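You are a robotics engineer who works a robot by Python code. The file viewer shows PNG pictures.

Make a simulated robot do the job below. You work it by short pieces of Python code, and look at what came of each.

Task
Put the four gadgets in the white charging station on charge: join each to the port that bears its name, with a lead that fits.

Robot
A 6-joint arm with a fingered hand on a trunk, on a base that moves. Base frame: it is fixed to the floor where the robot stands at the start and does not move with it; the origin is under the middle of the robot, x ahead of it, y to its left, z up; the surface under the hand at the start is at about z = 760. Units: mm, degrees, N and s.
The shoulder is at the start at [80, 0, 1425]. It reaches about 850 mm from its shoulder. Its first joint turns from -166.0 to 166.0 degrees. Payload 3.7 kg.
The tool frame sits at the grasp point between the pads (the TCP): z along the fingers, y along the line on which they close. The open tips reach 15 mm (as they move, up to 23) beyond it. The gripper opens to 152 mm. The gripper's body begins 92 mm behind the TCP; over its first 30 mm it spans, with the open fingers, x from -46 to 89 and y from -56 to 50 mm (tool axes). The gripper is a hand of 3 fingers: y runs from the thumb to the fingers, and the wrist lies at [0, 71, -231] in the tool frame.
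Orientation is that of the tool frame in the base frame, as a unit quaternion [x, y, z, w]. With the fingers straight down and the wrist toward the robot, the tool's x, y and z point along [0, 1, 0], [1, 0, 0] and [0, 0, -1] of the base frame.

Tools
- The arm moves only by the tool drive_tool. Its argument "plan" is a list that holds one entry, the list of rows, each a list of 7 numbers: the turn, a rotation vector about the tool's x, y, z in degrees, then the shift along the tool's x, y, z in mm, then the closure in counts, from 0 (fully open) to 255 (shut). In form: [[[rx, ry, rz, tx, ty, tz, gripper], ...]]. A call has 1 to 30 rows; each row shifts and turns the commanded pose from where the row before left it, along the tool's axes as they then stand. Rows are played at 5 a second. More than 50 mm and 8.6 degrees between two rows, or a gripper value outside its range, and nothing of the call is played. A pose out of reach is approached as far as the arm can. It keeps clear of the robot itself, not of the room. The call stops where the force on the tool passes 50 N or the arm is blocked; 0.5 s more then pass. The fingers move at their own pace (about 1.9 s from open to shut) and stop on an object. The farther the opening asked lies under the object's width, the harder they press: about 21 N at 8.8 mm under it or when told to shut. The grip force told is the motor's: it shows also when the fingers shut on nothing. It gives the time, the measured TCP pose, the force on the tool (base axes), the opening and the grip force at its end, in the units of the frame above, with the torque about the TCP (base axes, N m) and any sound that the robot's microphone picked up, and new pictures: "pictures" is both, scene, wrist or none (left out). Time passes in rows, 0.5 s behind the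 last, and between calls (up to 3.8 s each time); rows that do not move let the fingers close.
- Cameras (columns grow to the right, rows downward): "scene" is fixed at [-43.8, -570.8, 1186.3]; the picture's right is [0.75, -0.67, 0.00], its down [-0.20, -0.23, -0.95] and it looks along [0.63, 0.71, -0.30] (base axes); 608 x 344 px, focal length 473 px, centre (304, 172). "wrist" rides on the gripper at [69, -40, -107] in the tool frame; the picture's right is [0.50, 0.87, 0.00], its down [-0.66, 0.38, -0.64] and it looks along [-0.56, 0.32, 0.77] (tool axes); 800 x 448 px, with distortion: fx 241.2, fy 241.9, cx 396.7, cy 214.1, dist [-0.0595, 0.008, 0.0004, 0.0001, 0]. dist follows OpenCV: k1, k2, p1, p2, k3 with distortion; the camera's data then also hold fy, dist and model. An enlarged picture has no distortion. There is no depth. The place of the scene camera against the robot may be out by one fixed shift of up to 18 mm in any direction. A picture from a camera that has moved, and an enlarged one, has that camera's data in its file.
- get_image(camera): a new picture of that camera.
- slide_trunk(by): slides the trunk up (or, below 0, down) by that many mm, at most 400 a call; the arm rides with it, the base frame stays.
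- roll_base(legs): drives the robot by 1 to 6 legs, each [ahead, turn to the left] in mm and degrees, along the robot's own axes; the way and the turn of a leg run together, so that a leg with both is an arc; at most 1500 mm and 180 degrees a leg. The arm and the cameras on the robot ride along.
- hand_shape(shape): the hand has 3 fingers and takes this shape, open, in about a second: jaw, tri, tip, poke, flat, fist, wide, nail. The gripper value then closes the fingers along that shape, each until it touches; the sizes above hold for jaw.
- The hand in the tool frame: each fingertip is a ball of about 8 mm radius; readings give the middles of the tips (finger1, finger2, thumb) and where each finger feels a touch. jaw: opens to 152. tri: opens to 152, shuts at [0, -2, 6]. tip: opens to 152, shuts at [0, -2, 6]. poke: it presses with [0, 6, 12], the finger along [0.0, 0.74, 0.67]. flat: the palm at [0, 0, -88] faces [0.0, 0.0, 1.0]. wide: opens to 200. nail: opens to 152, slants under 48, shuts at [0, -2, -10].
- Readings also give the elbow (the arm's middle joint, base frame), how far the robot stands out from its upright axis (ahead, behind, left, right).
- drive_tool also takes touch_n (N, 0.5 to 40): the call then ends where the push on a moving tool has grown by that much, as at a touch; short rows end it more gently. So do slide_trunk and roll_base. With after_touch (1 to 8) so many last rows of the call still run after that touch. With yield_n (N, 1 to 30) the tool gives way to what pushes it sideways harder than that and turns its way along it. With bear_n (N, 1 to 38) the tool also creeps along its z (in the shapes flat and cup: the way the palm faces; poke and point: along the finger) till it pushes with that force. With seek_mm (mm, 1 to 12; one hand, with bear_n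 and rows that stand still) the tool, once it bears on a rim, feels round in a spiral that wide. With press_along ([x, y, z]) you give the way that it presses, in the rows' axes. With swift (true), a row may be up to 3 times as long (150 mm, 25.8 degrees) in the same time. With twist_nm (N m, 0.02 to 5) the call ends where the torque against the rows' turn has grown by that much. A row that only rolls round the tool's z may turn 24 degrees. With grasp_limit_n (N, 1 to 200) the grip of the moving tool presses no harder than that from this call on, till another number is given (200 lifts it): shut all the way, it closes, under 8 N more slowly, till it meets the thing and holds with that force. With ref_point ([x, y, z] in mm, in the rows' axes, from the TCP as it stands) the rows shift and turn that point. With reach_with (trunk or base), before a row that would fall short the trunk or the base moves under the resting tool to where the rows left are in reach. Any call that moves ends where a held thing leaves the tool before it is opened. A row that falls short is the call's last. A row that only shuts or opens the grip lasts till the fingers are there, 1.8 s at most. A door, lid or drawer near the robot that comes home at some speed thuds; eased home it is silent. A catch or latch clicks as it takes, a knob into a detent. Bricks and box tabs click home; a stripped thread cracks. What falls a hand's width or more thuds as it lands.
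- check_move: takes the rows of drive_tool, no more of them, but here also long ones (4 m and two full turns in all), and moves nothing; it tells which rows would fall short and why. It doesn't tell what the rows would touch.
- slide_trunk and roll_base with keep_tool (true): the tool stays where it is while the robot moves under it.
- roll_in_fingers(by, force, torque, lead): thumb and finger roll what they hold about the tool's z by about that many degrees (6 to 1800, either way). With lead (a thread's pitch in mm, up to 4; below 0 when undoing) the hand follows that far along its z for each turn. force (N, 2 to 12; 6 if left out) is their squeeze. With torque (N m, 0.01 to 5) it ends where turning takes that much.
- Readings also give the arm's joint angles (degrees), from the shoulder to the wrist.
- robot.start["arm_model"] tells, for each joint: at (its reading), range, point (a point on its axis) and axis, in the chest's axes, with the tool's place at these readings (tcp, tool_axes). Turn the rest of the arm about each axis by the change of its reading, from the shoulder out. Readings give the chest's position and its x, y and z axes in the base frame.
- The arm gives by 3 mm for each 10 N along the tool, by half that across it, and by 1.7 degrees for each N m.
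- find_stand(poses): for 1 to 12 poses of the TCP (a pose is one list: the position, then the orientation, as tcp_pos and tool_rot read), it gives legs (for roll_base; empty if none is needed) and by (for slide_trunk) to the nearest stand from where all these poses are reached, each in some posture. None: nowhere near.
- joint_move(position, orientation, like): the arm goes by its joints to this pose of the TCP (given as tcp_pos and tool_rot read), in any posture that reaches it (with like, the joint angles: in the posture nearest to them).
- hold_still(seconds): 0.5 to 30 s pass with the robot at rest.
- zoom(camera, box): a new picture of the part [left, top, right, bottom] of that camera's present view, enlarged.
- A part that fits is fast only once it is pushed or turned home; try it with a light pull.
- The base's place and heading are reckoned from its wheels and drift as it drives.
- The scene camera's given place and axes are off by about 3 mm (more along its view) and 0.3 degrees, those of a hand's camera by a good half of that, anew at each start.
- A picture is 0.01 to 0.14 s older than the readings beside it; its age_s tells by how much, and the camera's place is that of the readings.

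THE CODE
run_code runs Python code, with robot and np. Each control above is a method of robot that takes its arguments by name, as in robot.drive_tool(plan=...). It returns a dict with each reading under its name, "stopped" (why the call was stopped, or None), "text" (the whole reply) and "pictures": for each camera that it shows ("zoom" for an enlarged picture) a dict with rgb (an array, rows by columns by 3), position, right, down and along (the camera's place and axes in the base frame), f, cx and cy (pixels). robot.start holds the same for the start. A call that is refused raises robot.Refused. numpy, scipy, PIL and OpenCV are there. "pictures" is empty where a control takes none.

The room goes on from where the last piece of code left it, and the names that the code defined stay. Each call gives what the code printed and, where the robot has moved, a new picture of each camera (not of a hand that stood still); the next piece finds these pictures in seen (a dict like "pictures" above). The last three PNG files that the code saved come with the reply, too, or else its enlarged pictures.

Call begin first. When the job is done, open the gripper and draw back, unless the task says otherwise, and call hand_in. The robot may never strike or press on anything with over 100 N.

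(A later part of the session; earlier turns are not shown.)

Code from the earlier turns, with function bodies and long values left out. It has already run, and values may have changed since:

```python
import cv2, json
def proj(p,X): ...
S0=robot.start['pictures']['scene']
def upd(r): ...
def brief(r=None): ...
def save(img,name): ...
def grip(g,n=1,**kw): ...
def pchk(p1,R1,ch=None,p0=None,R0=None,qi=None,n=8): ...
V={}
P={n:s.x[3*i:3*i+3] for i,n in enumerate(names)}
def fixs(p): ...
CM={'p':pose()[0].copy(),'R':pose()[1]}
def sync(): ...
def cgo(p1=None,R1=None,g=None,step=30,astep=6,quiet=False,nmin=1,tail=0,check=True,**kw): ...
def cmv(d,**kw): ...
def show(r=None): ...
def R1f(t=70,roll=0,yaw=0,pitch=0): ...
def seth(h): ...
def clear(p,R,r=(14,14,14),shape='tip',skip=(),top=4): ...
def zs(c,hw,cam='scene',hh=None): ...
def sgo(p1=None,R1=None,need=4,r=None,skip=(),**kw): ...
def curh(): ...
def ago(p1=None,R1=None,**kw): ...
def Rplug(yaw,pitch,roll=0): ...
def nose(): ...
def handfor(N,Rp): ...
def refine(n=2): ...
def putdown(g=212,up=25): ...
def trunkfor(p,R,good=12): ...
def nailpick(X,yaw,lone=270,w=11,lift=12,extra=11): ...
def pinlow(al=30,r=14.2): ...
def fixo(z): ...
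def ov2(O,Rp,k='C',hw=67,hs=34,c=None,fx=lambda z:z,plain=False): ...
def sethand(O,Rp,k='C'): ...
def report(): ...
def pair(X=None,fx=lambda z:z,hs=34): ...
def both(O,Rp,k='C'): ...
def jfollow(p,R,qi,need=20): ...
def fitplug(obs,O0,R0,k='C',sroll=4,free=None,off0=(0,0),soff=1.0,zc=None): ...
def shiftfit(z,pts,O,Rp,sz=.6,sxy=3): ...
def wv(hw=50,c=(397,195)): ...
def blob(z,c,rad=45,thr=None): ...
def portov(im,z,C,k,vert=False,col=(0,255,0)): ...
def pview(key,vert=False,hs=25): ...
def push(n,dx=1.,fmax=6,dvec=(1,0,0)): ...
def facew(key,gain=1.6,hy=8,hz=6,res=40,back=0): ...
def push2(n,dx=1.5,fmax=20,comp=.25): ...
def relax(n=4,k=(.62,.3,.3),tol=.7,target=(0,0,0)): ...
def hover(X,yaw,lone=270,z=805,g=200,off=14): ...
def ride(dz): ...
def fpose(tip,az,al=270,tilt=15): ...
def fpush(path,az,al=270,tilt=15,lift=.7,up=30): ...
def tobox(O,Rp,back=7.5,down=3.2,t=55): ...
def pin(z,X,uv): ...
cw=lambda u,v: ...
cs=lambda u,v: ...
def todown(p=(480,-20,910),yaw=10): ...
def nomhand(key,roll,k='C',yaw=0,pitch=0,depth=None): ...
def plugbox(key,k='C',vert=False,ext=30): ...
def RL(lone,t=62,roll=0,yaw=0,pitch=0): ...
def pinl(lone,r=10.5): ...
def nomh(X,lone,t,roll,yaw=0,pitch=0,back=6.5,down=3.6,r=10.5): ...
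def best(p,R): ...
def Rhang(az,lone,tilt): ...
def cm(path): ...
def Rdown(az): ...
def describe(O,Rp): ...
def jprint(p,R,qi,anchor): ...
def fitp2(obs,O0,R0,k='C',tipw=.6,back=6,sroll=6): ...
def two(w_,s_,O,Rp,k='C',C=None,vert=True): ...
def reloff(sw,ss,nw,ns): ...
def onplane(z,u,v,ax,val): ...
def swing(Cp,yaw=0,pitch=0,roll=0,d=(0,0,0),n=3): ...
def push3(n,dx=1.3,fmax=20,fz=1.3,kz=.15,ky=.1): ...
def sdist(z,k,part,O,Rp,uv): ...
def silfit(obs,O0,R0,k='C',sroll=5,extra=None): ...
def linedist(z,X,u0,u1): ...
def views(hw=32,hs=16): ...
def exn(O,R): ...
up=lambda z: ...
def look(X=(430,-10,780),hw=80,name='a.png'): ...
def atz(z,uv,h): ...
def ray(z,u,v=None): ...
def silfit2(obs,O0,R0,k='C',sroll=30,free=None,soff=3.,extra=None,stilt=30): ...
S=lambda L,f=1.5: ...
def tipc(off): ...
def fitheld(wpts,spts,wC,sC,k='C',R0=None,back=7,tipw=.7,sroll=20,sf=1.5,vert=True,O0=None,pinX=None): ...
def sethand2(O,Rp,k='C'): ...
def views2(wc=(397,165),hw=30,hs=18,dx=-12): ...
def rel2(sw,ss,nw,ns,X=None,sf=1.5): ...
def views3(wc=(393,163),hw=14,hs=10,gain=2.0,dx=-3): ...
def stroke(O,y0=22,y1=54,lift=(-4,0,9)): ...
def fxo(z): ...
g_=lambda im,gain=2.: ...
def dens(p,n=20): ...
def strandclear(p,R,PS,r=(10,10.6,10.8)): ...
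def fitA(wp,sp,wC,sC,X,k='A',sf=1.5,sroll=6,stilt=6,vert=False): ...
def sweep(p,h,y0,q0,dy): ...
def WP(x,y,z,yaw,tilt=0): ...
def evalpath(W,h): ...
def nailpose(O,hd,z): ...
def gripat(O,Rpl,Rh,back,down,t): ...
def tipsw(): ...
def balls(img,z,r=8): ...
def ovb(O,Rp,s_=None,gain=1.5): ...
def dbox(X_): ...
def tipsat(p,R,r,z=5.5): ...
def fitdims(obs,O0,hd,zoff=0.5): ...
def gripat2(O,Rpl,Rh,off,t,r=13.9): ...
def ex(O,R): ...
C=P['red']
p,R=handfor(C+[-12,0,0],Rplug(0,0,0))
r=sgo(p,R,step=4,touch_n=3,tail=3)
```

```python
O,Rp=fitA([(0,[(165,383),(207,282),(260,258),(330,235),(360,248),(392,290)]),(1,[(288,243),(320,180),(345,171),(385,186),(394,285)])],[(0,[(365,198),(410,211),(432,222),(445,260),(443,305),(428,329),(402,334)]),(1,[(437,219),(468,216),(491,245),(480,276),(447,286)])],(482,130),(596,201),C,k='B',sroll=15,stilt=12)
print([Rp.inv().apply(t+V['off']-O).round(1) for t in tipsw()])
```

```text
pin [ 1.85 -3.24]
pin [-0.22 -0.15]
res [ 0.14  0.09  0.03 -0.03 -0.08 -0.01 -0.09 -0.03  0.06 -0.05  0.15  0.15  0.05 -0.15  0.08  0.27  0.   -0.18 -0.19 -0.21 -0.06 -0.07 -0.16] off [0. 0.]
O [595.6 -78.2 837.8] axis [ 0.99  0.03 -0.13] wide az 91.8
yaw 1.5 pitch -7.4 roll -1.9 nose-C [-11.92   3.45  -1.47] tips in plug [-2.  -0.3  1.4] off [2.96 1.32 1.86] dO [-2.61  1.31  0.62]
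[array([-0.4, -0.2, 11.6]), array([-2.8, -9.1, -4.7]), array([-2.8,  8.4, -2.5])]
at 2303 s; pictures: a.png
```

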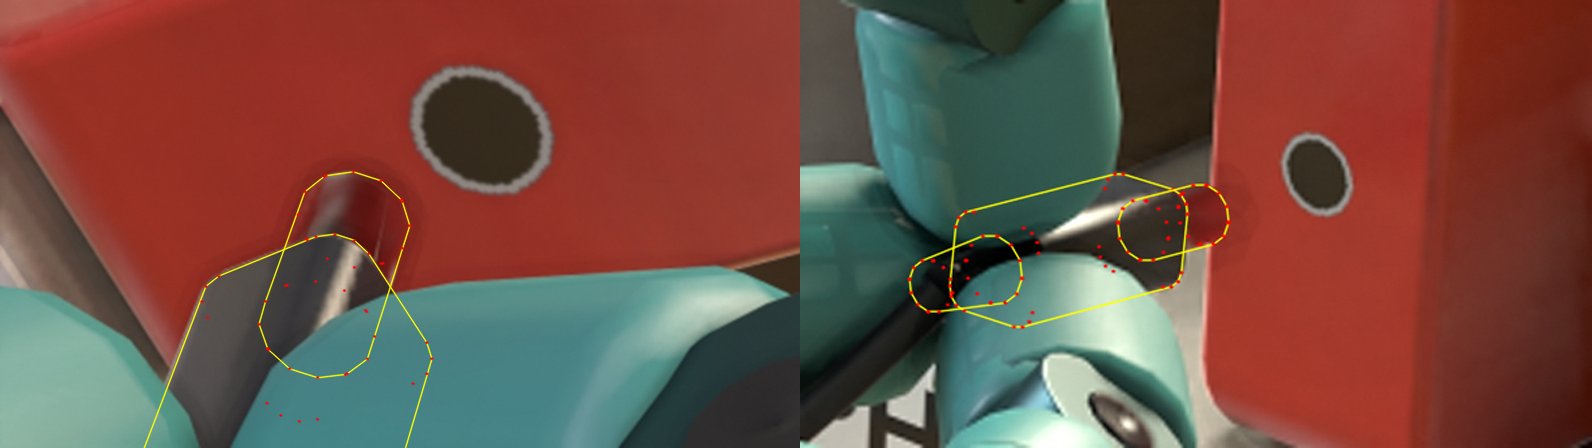

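```python
sethand2(O,Rp,'B')
p,R=handfor(C+[-3.5,0,0],Rplug(0,0.5,-1.9)); print(p,R.apply([0,0,1]),clear(p,R,(11,11,11)),pchk(p,R))
r=cgo(p,R,step=2,astep=1.5,touch_n=2.5,tail=3,quiet=True); brief(r)
views3(wc=(410,163),hw=22,hs=14,dx=-12)
```

```text
[596.18 -80.42 837.64] [ 0.97  0.   -0.24] [(23.3, 'red', 'f10'), (27.3, 'red', 'f20'), (27.4, 'red', 'th0'), (34.7, 'station', 'f20')] (array([ 25.26,  11.71,  56.18,  67.49, -58.62, -23.39]), np.float64(49.55387351449028), np.float64(4.808612647431624e-13))
t 2305.0 stop: None | p [592.4 -80.9 836.9] | F [1.1, 0.5, 0.1] T [0.01, -0.02, 0.0] | w 6.3 gf 3.6 | q [25.8, 11.4, 0.0, 56.0, 67.7, -58.9, -24.3]
    {'mean force': [0.2, -0.42, -0.16], 'fingertips': [[8.9, 5.5, 4.7], [-9.7, 5.6, 6.3], [0.4, -8.8, 6.0]], 'touch': [[3.2, 1.1, 8.6], [-4.6, 1.6, 6.6], [-1.2, -3.4, 7.1]], "joints allow a turn about the tool's z of": [50.0, -190.0]}
at 2305 s; pictures: scene, wrist, a.png, b.png
```

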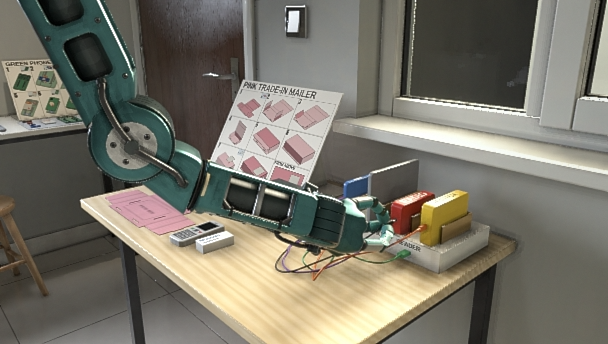

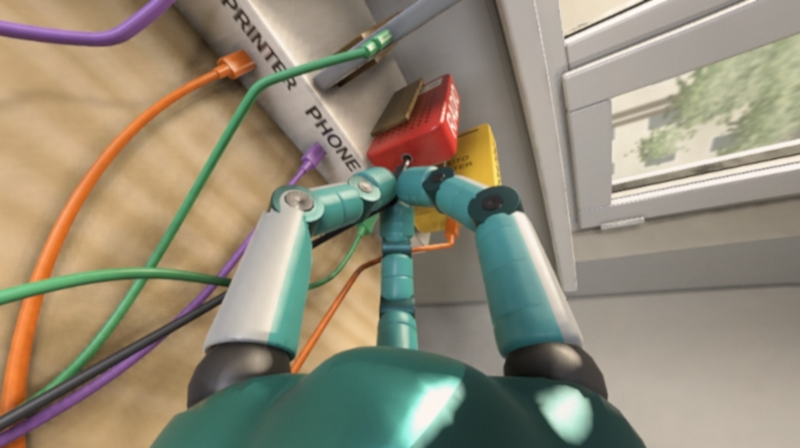

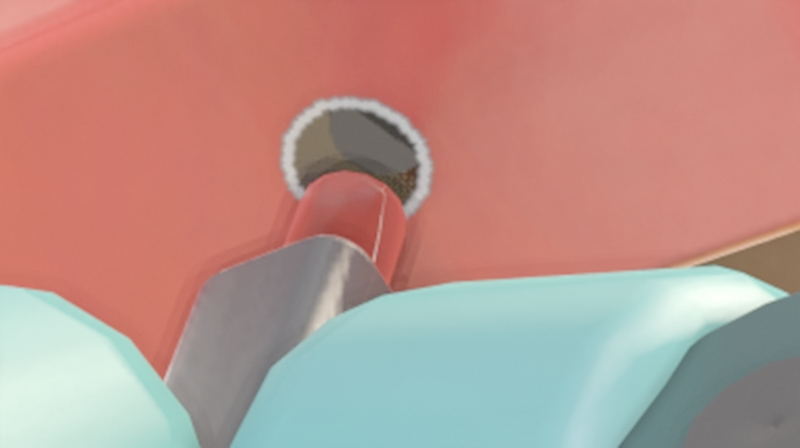

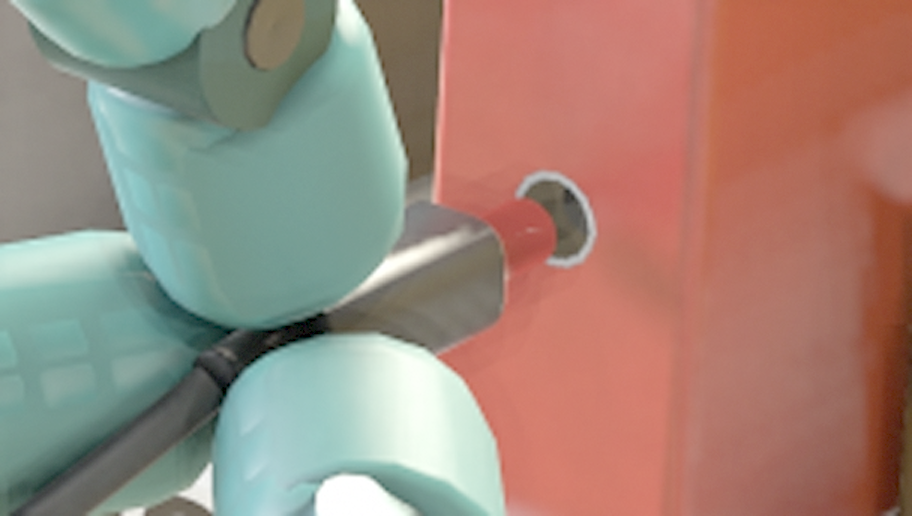

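```python
O,Rp=fitA([(0,[(163,383),(207,282),(260,258),(330,235),(360,248),(392,290)]),(1,[(286,241),(312,185),(345,171),(385,185),(406,218),(396,285)])],[(0,[(410,203),(470,216),(494,229),(505,265),(503,305),(490,326),(440,353)]),(1,[(485,218),(522,197),(547,208),(556,235),(545,262),(510,276)])],(357,163),(555,219),C,k='B',sroll=15,stilt=12)
```

```text
pin [0.47 0.78]
pin [-0.2  -0.15]
res [ 0.06 -0.05 -0.04  0.08 -0.15  0.01  0.07  0.01  0.06 -0.11 -0.11  0.18  0.16 -0.01 -0.09  0.07  0.14 -0.22  0.01 -0.42  0.06  0.11 -0.05 -0.03 -0.23] off [0. 0.]
O [603.1 -81.4 835. ] axis [ 1.   -0.01  0.02] wide az 89.8
yaw -0.3 pitch 1.4 roll 2.2 nose-C [-4.14 -0.7   0.41] tips in plug [-1.8 -0.4  1.8] off [-0.45 -0.75  0.23] dO [-0.18  0.22 -0.3 ]
at 2305 s; pictures: a.png
```

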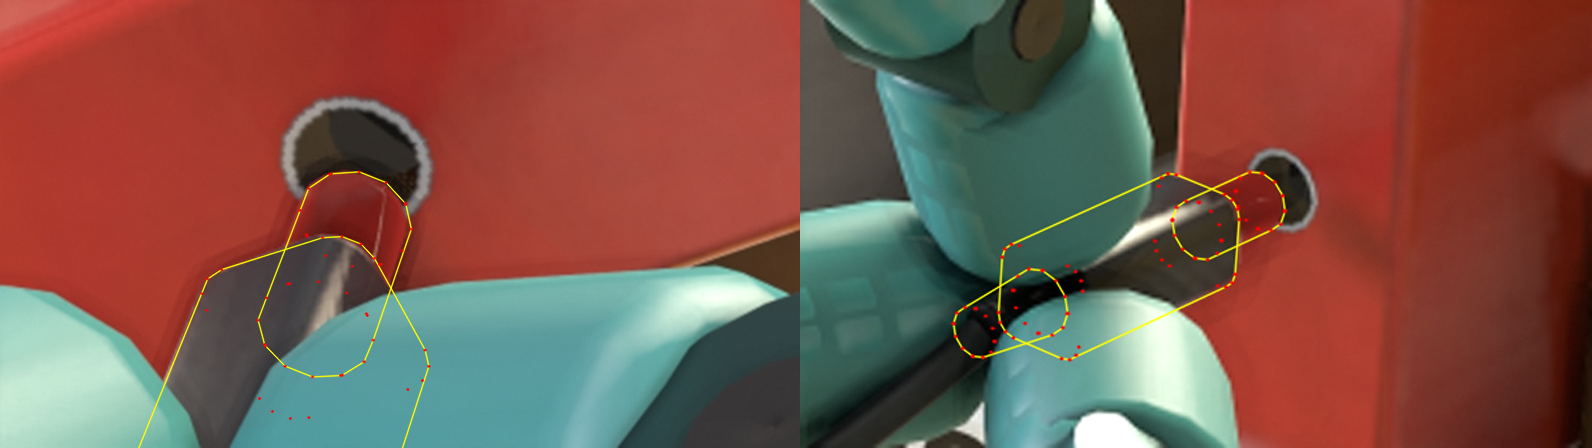

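```python
sethand2(O,Rp,'B')
r=cmv([3.,.7,-.4],step=1,touch_n=2,tail=3,quiet=True); brief(r)
views3(wc=(408,163),hw=14,hs=10,dx=-6)
```

```text
t 2306.6 stop: None | p [596.1 -81.3 836.4] | F [-0.1, 0.2, -0.9] T [0.0, 0.0, 0.01] | w 6.3 gf 2.5 | q [25.5, 12.1, 0.0, 55.0, 67.9, -58.5, -24.6]
    {'mean force': [-0.33, 0.39, -0.14], 'fingertips': [[8.9, 5.5, 4.7], [-9.7, 5.6, 6.3], [0.4, -8.8, 6.0]], 'touch': [[2.9, 1.3, 9.5], [-5.1, 1.8, 6.5], [-1.0, -3.5, 7.5]], "joints allow a turn about the tool's z of": [50.0, -190.0]}
at 2307 s; pictures: scene, wrist, a.png, b.png
```

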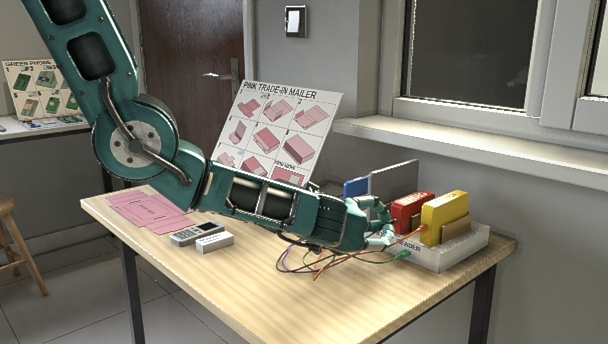

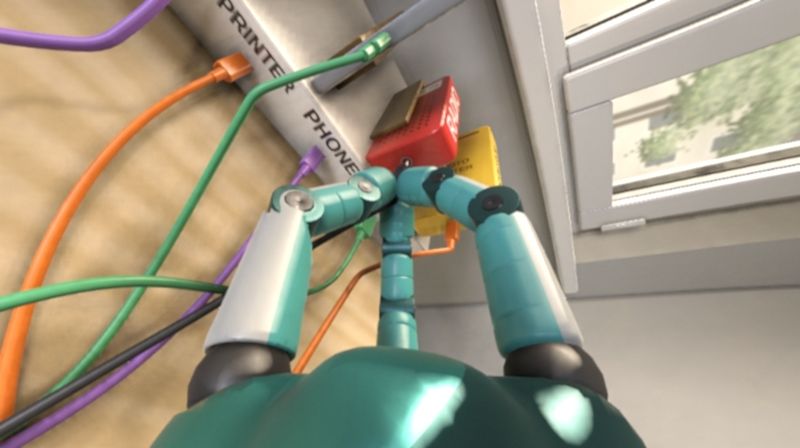

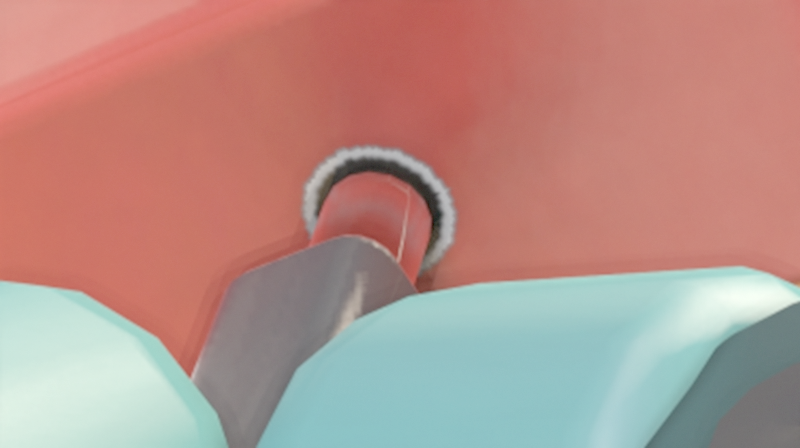

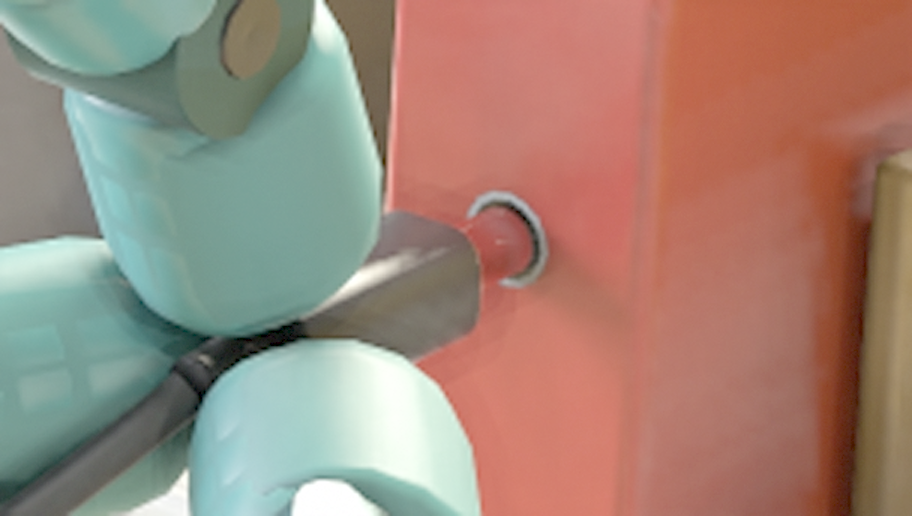

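```python
push(9,1,4.)
views3(wc=(408,163),hw=14,hs=14,dx=-8)
```

```text
0 p [597.1, -79.3, 837.3] F [-0.38 -0.19 -0.18] w 6.3 gf 3.0  {}
1 p [597.2, -82.4, 836.5] F [-0.24  0.48 -0.17] w 6.3 gf 3.0  {}
2 p [597.1, -81.1, 836.7] F [-1.54  0.14 -0.24] w 6.3 gf 3.2  {}
3 p [599.7, -79.9, 835.5] F [-3.09  0.    0.03] w 6.5 gf 2.9  {}
4 p [600.1, -80.3, 835.3] F [-3.48  0.11 -0.08] w 6.5 gf 2.9  {}
5 p [598.8, -80.9, 834.9] F [-4.22 -0.42 -0.17] w 6.6 gf 2.9  {}
at 2312 s; pictures: scene, wrist, a.png, b.png
```

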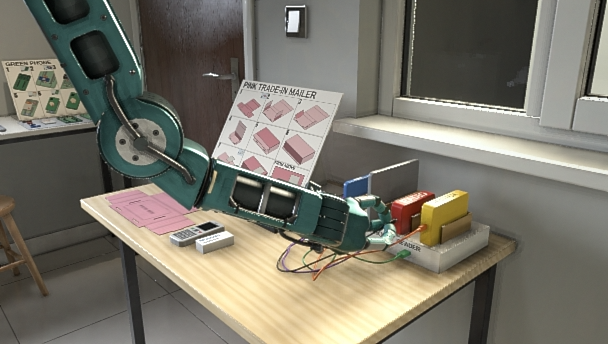

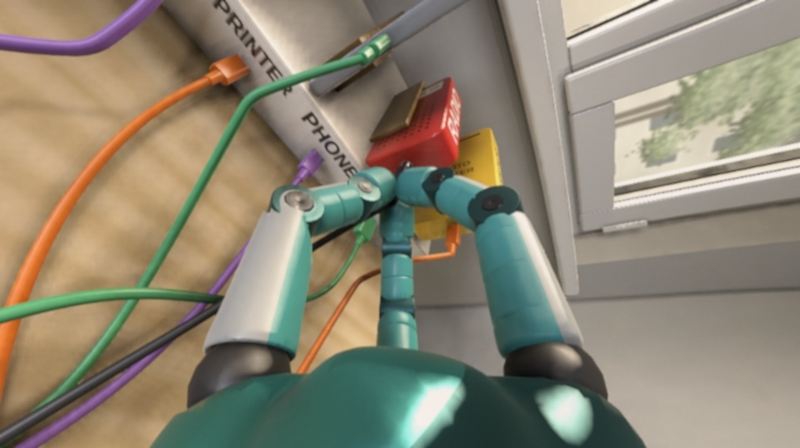

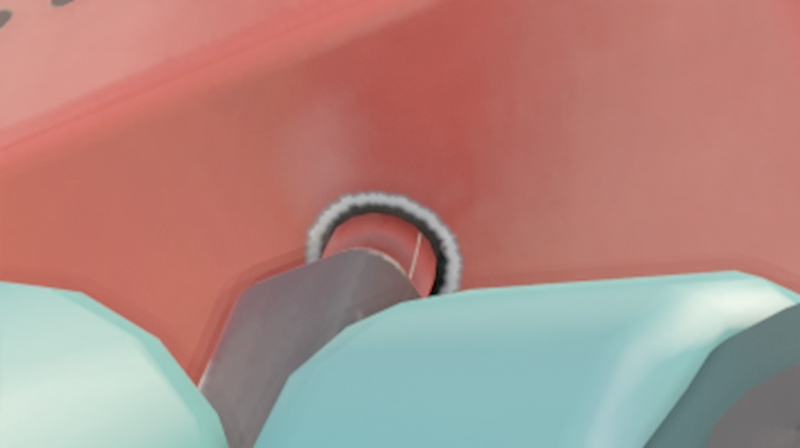

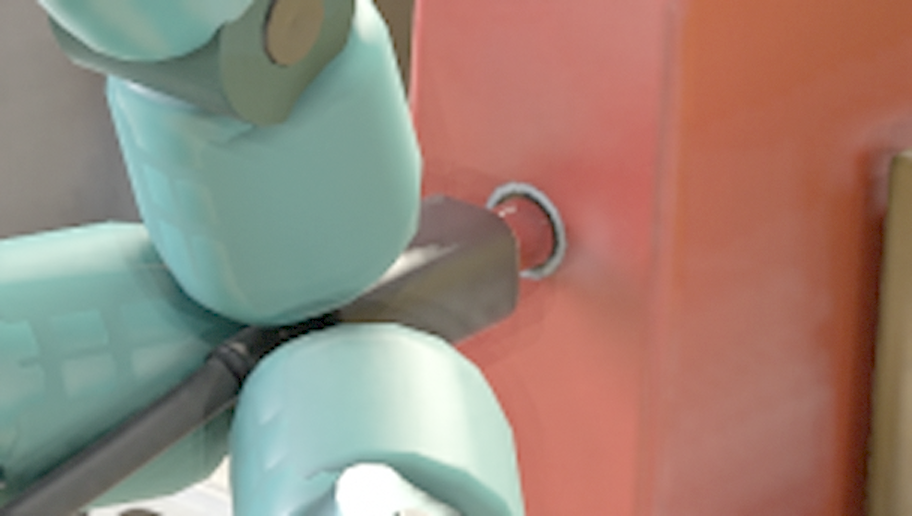

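```python
r=grip(255,3,grasp_limit_n=7); print(r['mean force'],r['grip_width'])
r=push3(2,1.2,fmax=8,kz=0,ky=0)
r=grip(255,3,grasp_limit_n=12); print(r['mean force'],r['grip_width'],r.get('heard',''))
r=push3(3,1.2,fmax=11,kz=0,ky=0)
views3(wc=(408,163),hw=14,hs=14,dx=-8)
```

```text
[-4.41, -0.02, 0.1] 5.8
0 p [600.6, -79.5, 834.5] F [-5.18 -0.39 -0.08] w 5.8 gf 4.8  
1 p [602.0, -79.7, 834.8] F [-5.99 -0.44 -0.15] w 6.0 gf 5.1  
[-6.07, -0.06, -0.15] 6.0 
0 p [602.3, -80.2, 834.9] F [-7.1  -0.07 -0.16] w 6.0 gf 5.0  
1 p [601.5, -79.9, 834.8] F [-8.27 -0.19 -0.2 ] w 6.0 gf 5.0  
2 p [601.9, -80.2, 834.7] F [-9.7   0.02 -0.14] w 6.1 gf 4.7
at 2318 s; pictures: scene, wrist, a.png, b.png
```

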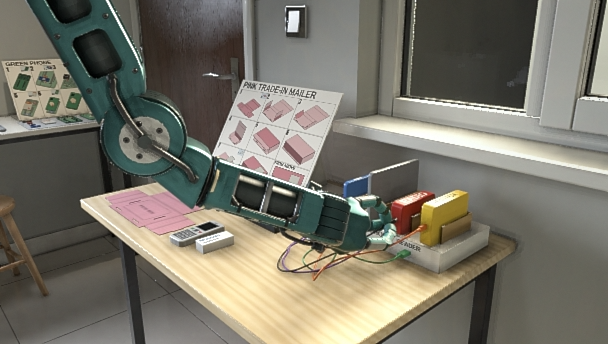

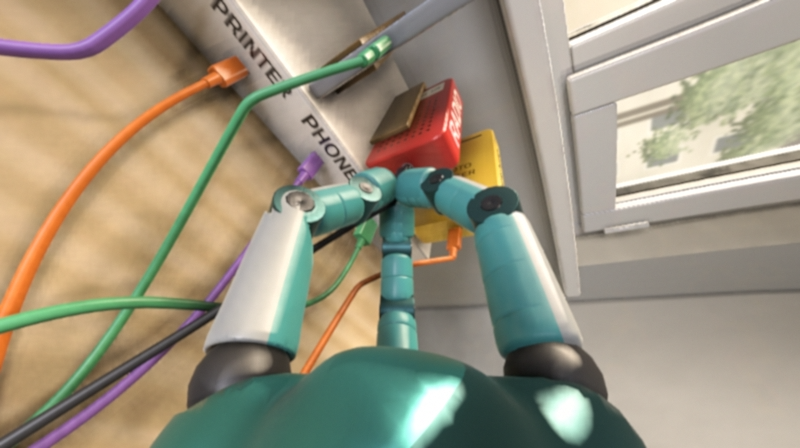

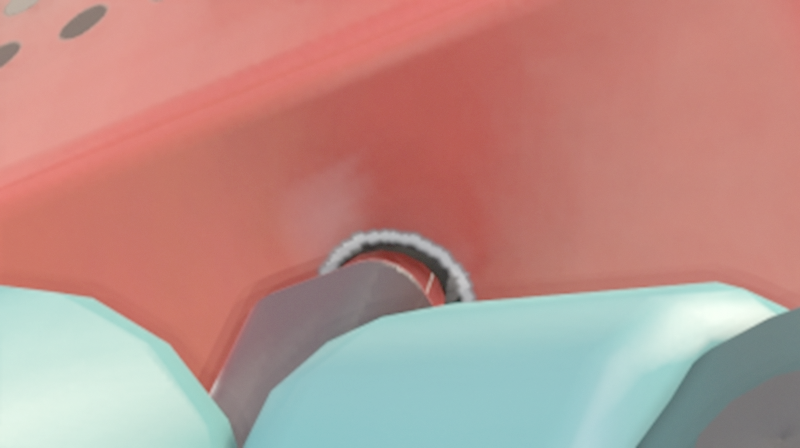

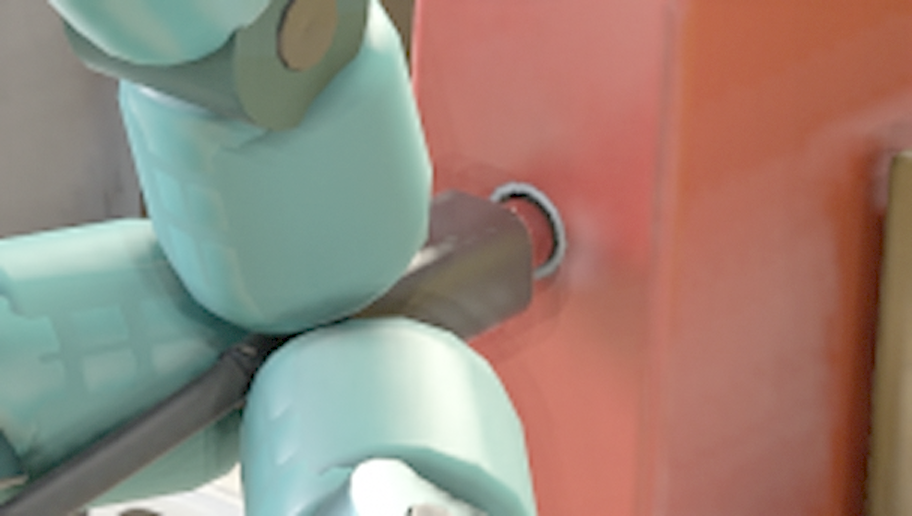

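```python
r=push3(7,1.2,fmax=18,kz=0,ky=0)
views3(wc=(408,163),hw=14,hs=14,dx=-8)
```

```text
0 p [602.9, -80.8, 834.1] F [-12.43   0.12   0.18] w 6.0 gf 5.1  
1 p [606.3, -78.3, 836.4] F [-9.45 -0.7   0.03] w 6.0 gf 5.2  snap
at 2320 s; pictures: scene, wrist, a.png, b.png
```

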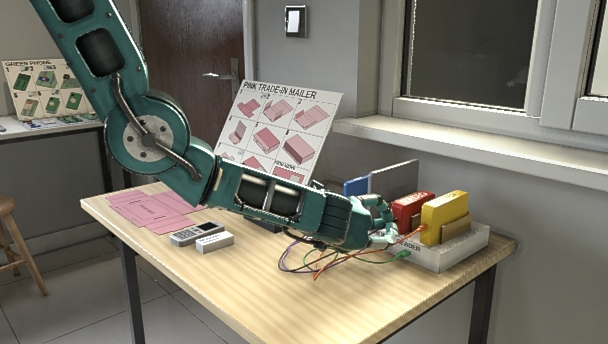

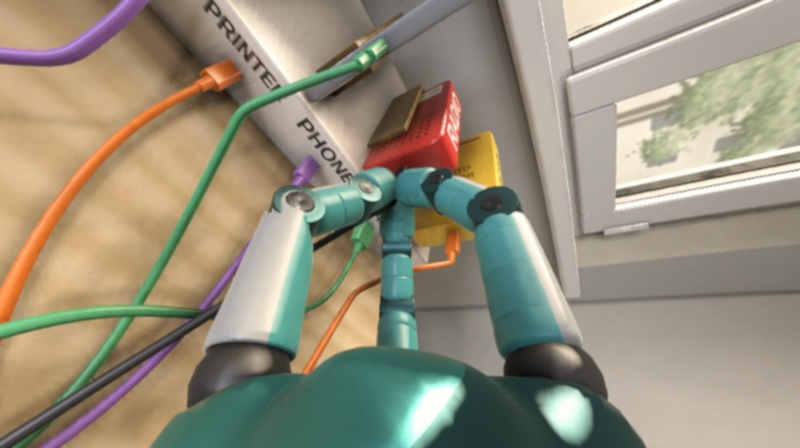

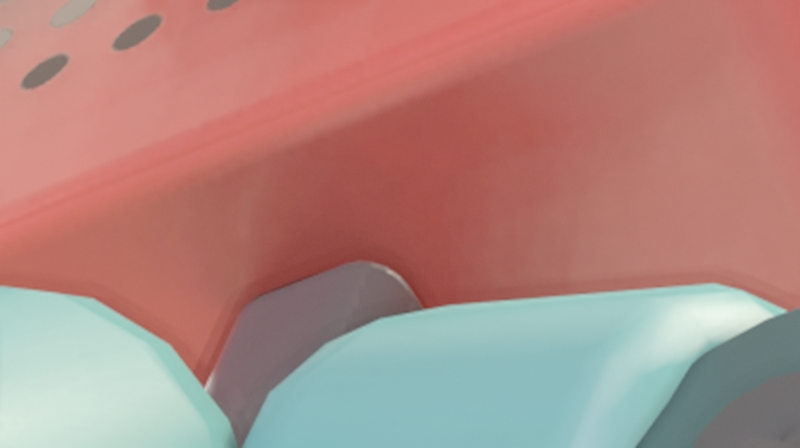

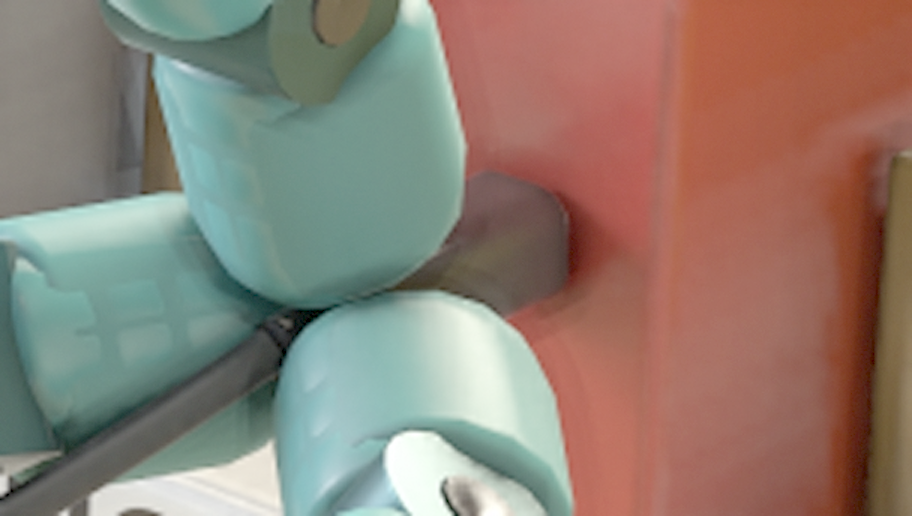

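```python
relax(4,k=(.5,.2,.2))
r=grip(226,3,grasp_limit_n=200); brief(r); sync()
r=cgo(CM['p']+[-5,0,14],step=2,touch_n=3,tail=2,quiet=True); brief(r)
look((590,-75,835),45)
```

```text
F [-1.61, -0.14, -0.11]  
  F [-0.52, 0.07, 0.45]  
t 2323.2 stop: None | p [605.7 -79.8 835.7] | F [0.4, 0.7, 0.1] T [0.0, 0.0, 0.0] | w 17.7 gf 0.0 | q [24.6, 14.1, 0.0, 52.1, 68.6, -57.4, -25.3]
    {'mean force': [-0.07, -0.07, 0.16], 'fingertips': [[15.2, 9.0, 6.6], [-14.9, 9.1, 5.9], [-0.1, -16.5, 6.0]], "joints allow a turn about the tool's z of": [40.0, -180.0]}
t 2325.4 stop: None | p [600.7 -81.8 848.7] | F [0.5, -0.3, -0.2] T [0.02, 0.02, 0.0] | w 17.0 gf 0.0 | q [25.2, 11.3, 0.0, 59.5, 65.9, -59.7, -20.4]
    {'mean force': [-0.06, 0.02, 0.1], 'fingertips': [[15.2, 9.0, 6.6], [-14.9, 9.1, 5.9], [-0.1, -16.5, 6.0]], "joints allow a turn about the tool's z of": [60.0, -200.0]}
at 2325 s; pictures: scene, wrist, a.png
```

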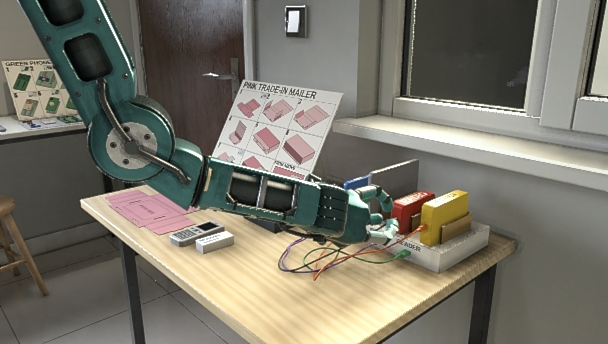

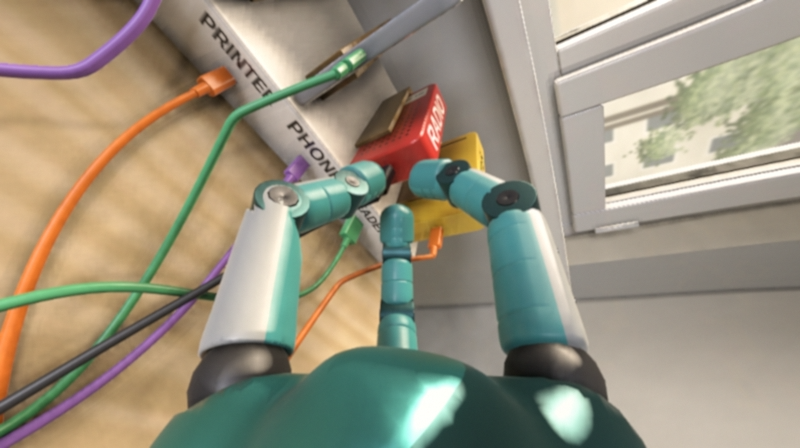

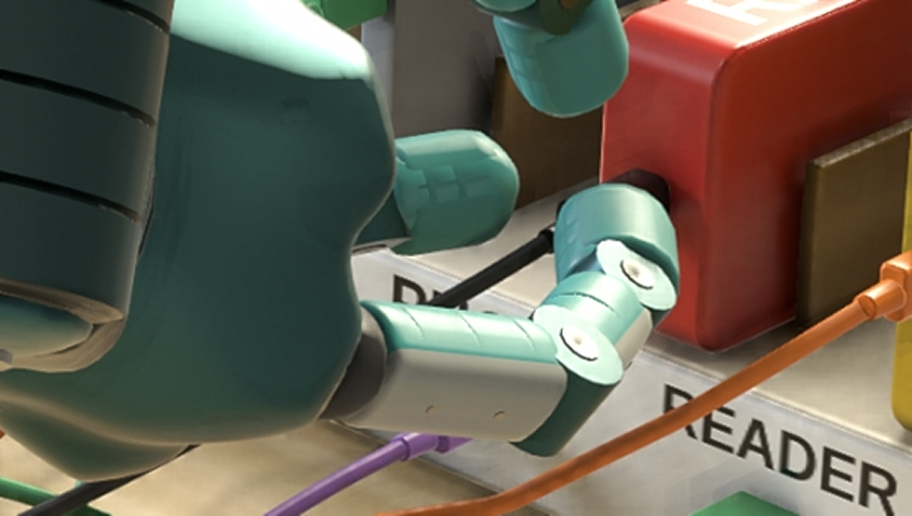

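```python
r=cgo(CM['p']+[-15,-3,22],step=4,touch_n=3,quiet=True); show()
r=upd(robot.slide_trunk(by=80)); sync(); show()
r=ago([520,-40,1000],R1f(50,0,0),step=20,astep=4); brief(r)
look((560,-30,810),100)
```

```text
z [586.0, -82.6, 872.6] F [-0.4, 0.7, 0.3] w 17.0 gf 0.0 tips [[15.2, 9.0, 6.6], [-14.9, 9.1, 5.9], [-0.1, -16.5, 6.0]] touch None 
z [585.9, -84.0, 951.8] F [0.0, -0.2, 0.2] w 17.0 gf 0.0 tips [[15.2, 9.0, 6.6], [-14.9, 9.1, 5.9], [-0.1, -16.5, 6.0]] touch None 
t 2330.5 stop: None | p [ 517.7  -41.2 1000.8] | F [0.4, 0.2, -0.1] T [-0.03, 0.03, 0.01] | w 16.8 gf 0.0 | q [19.7, 1.4, 0.0, 107.8, 40.8, -94.6, 34.2]
    {'fingertips': [[15.2, 9.0, 6.6], [-14.9, 9.1, 5.9], [-0.1, -16.5, 6.0]], "joints allow a turn about the tool's z of": [120.0, -220.0]}
at 2331 s; pictures: scene, wrist, a.png
```

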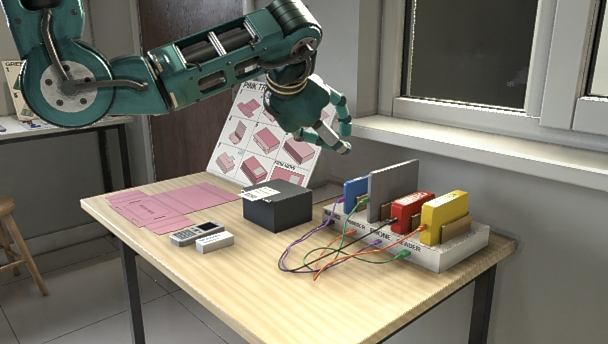

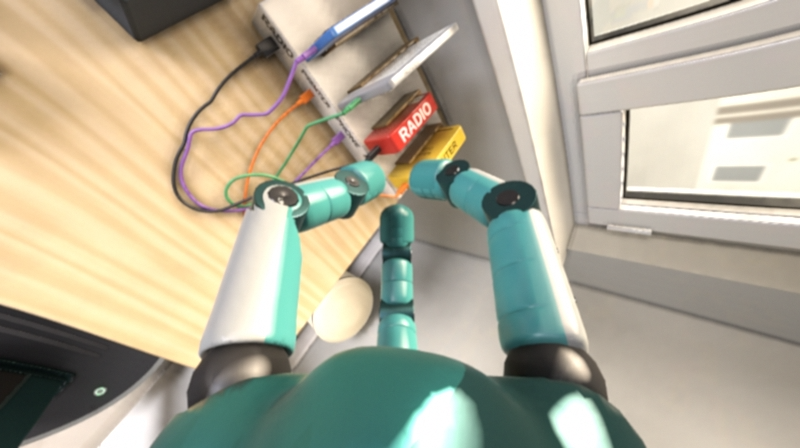

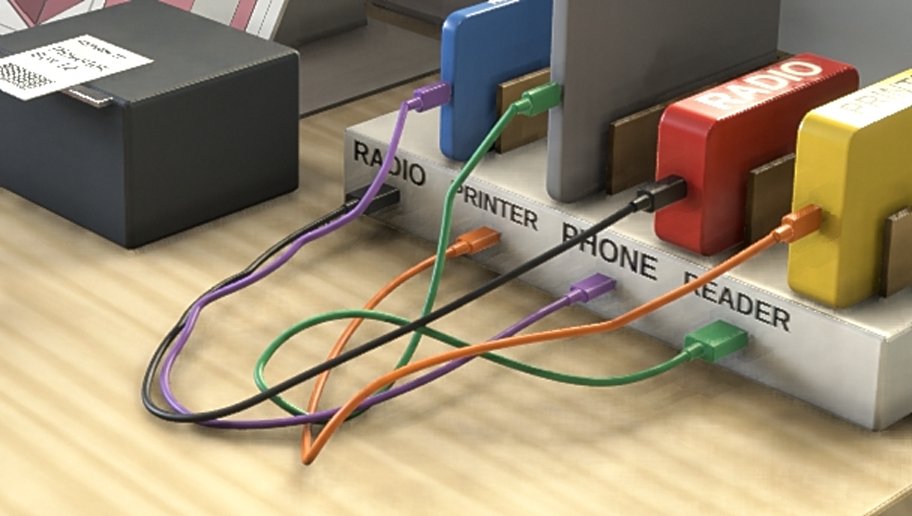

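```python
r=ago([440,-30,1010],R1f(40,0,0),step=20,astep=4); r=grip(0,10); brief(r)
r=upd(robot.hold_still(seconds=5))
keys=[k for k in P if k in ('pRADIO','pPRINTER','pPHONE','pREADER','blue','grey','red','yellow')]; print(keys)
tiles=[]
for k in keys:
    z=zs(proj(fixs(S0),P[k]+[-10,0,0]),14); im=cv2.resize(g_(z['rgb'],1.4),(456,258),interpolation=cv2.INTER_AREA); cv2.putText(im,k,(5,20),0,.7,(255,255,255),2); tiles.append(im)
save(np.vstack([np.hstack(tiles[i:i+2]) for i in range(0,8,2)]),'a.png')
now=robot.get_image(camera='scene')['pictures']['scene']['rgb']; st=robot.start['pictures']['scene']['rgb']
cr=lambda im:cv2.resize(im[140:344,70:530],None,fx=2.4,fy=2.4,interpolation=cv2.INTER_CUBIC)
save(np.vstack([cr(st),cr(now)]),'b.png')
```

```text
t 2335.8 stop: None | p [ 438.5  -30.4 1010.1] | F [0.1, 0.5, 0.5] T [-0.02, 0.0, 0.0] | w 151.7 gf 0.0 | q [21.4, -4.7, 0.0, 121.9, 40.6, -109.8, 43.1]
    {'mean force': [-0.13, -0.09, 0.1], 'fingertips': [[73.0, 42.8, 7.8], [-73.3, 42.1, 5.7], [-0.2, -85.0, 7.1]], "joints allow a turn about the tool's z of": [90.0, -10.0]}
['pRADIO', 'pPRINTER', 'pPHONE', 'pREADER', 'blue', 'grey', 'red', 'yellow']
at 2341 s; pictures: scene, wrist, a.png, b.png
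```

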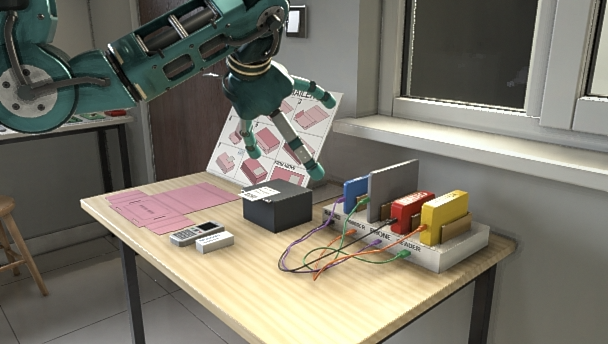

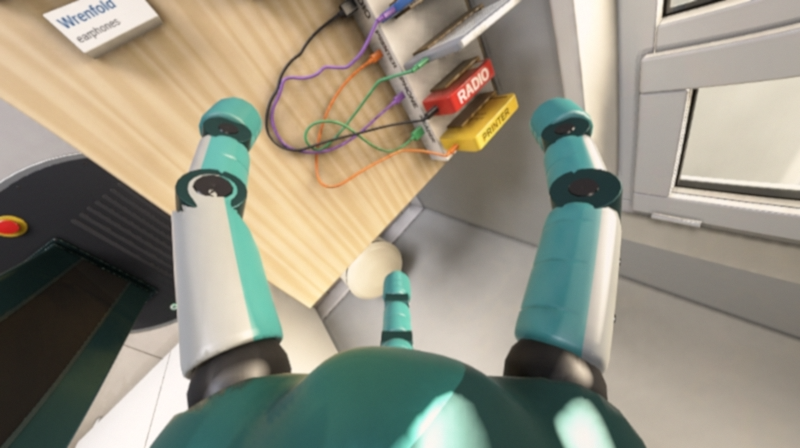

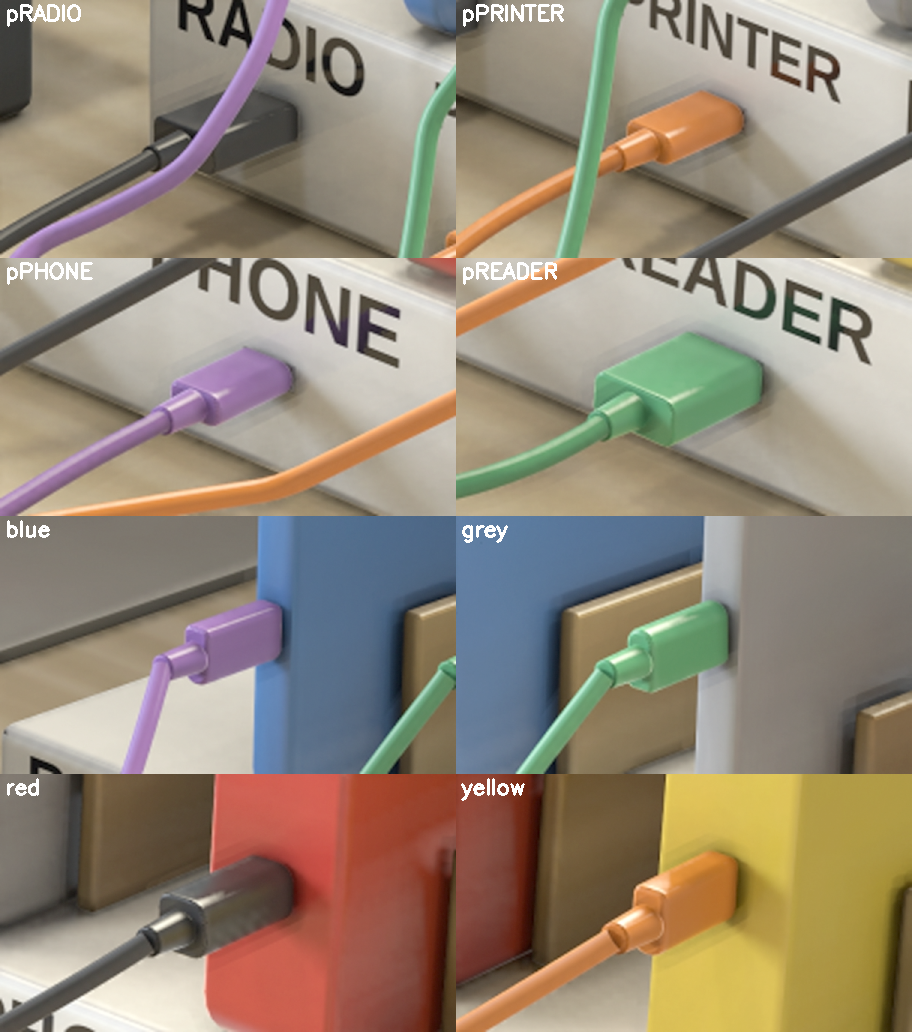

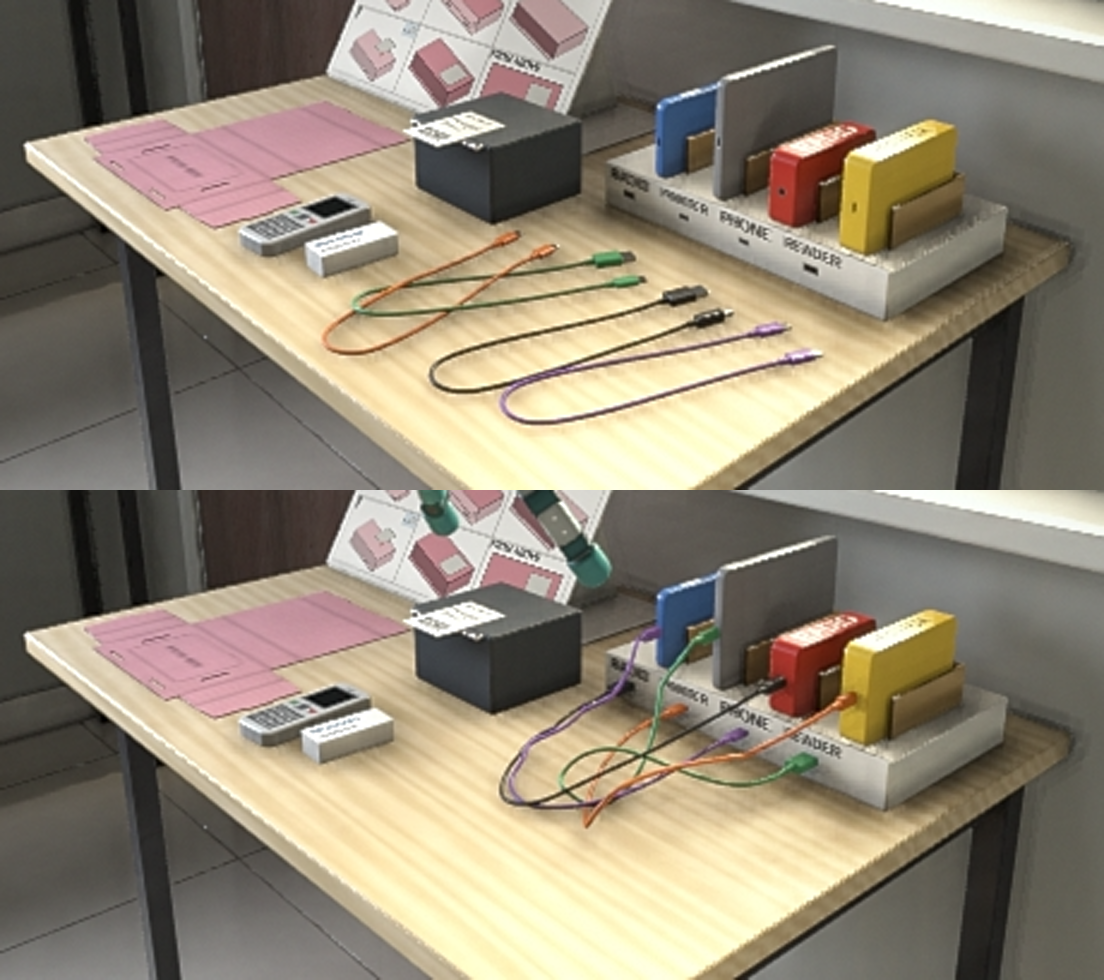

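Request:
hand_in()

```text
Handed in.
```

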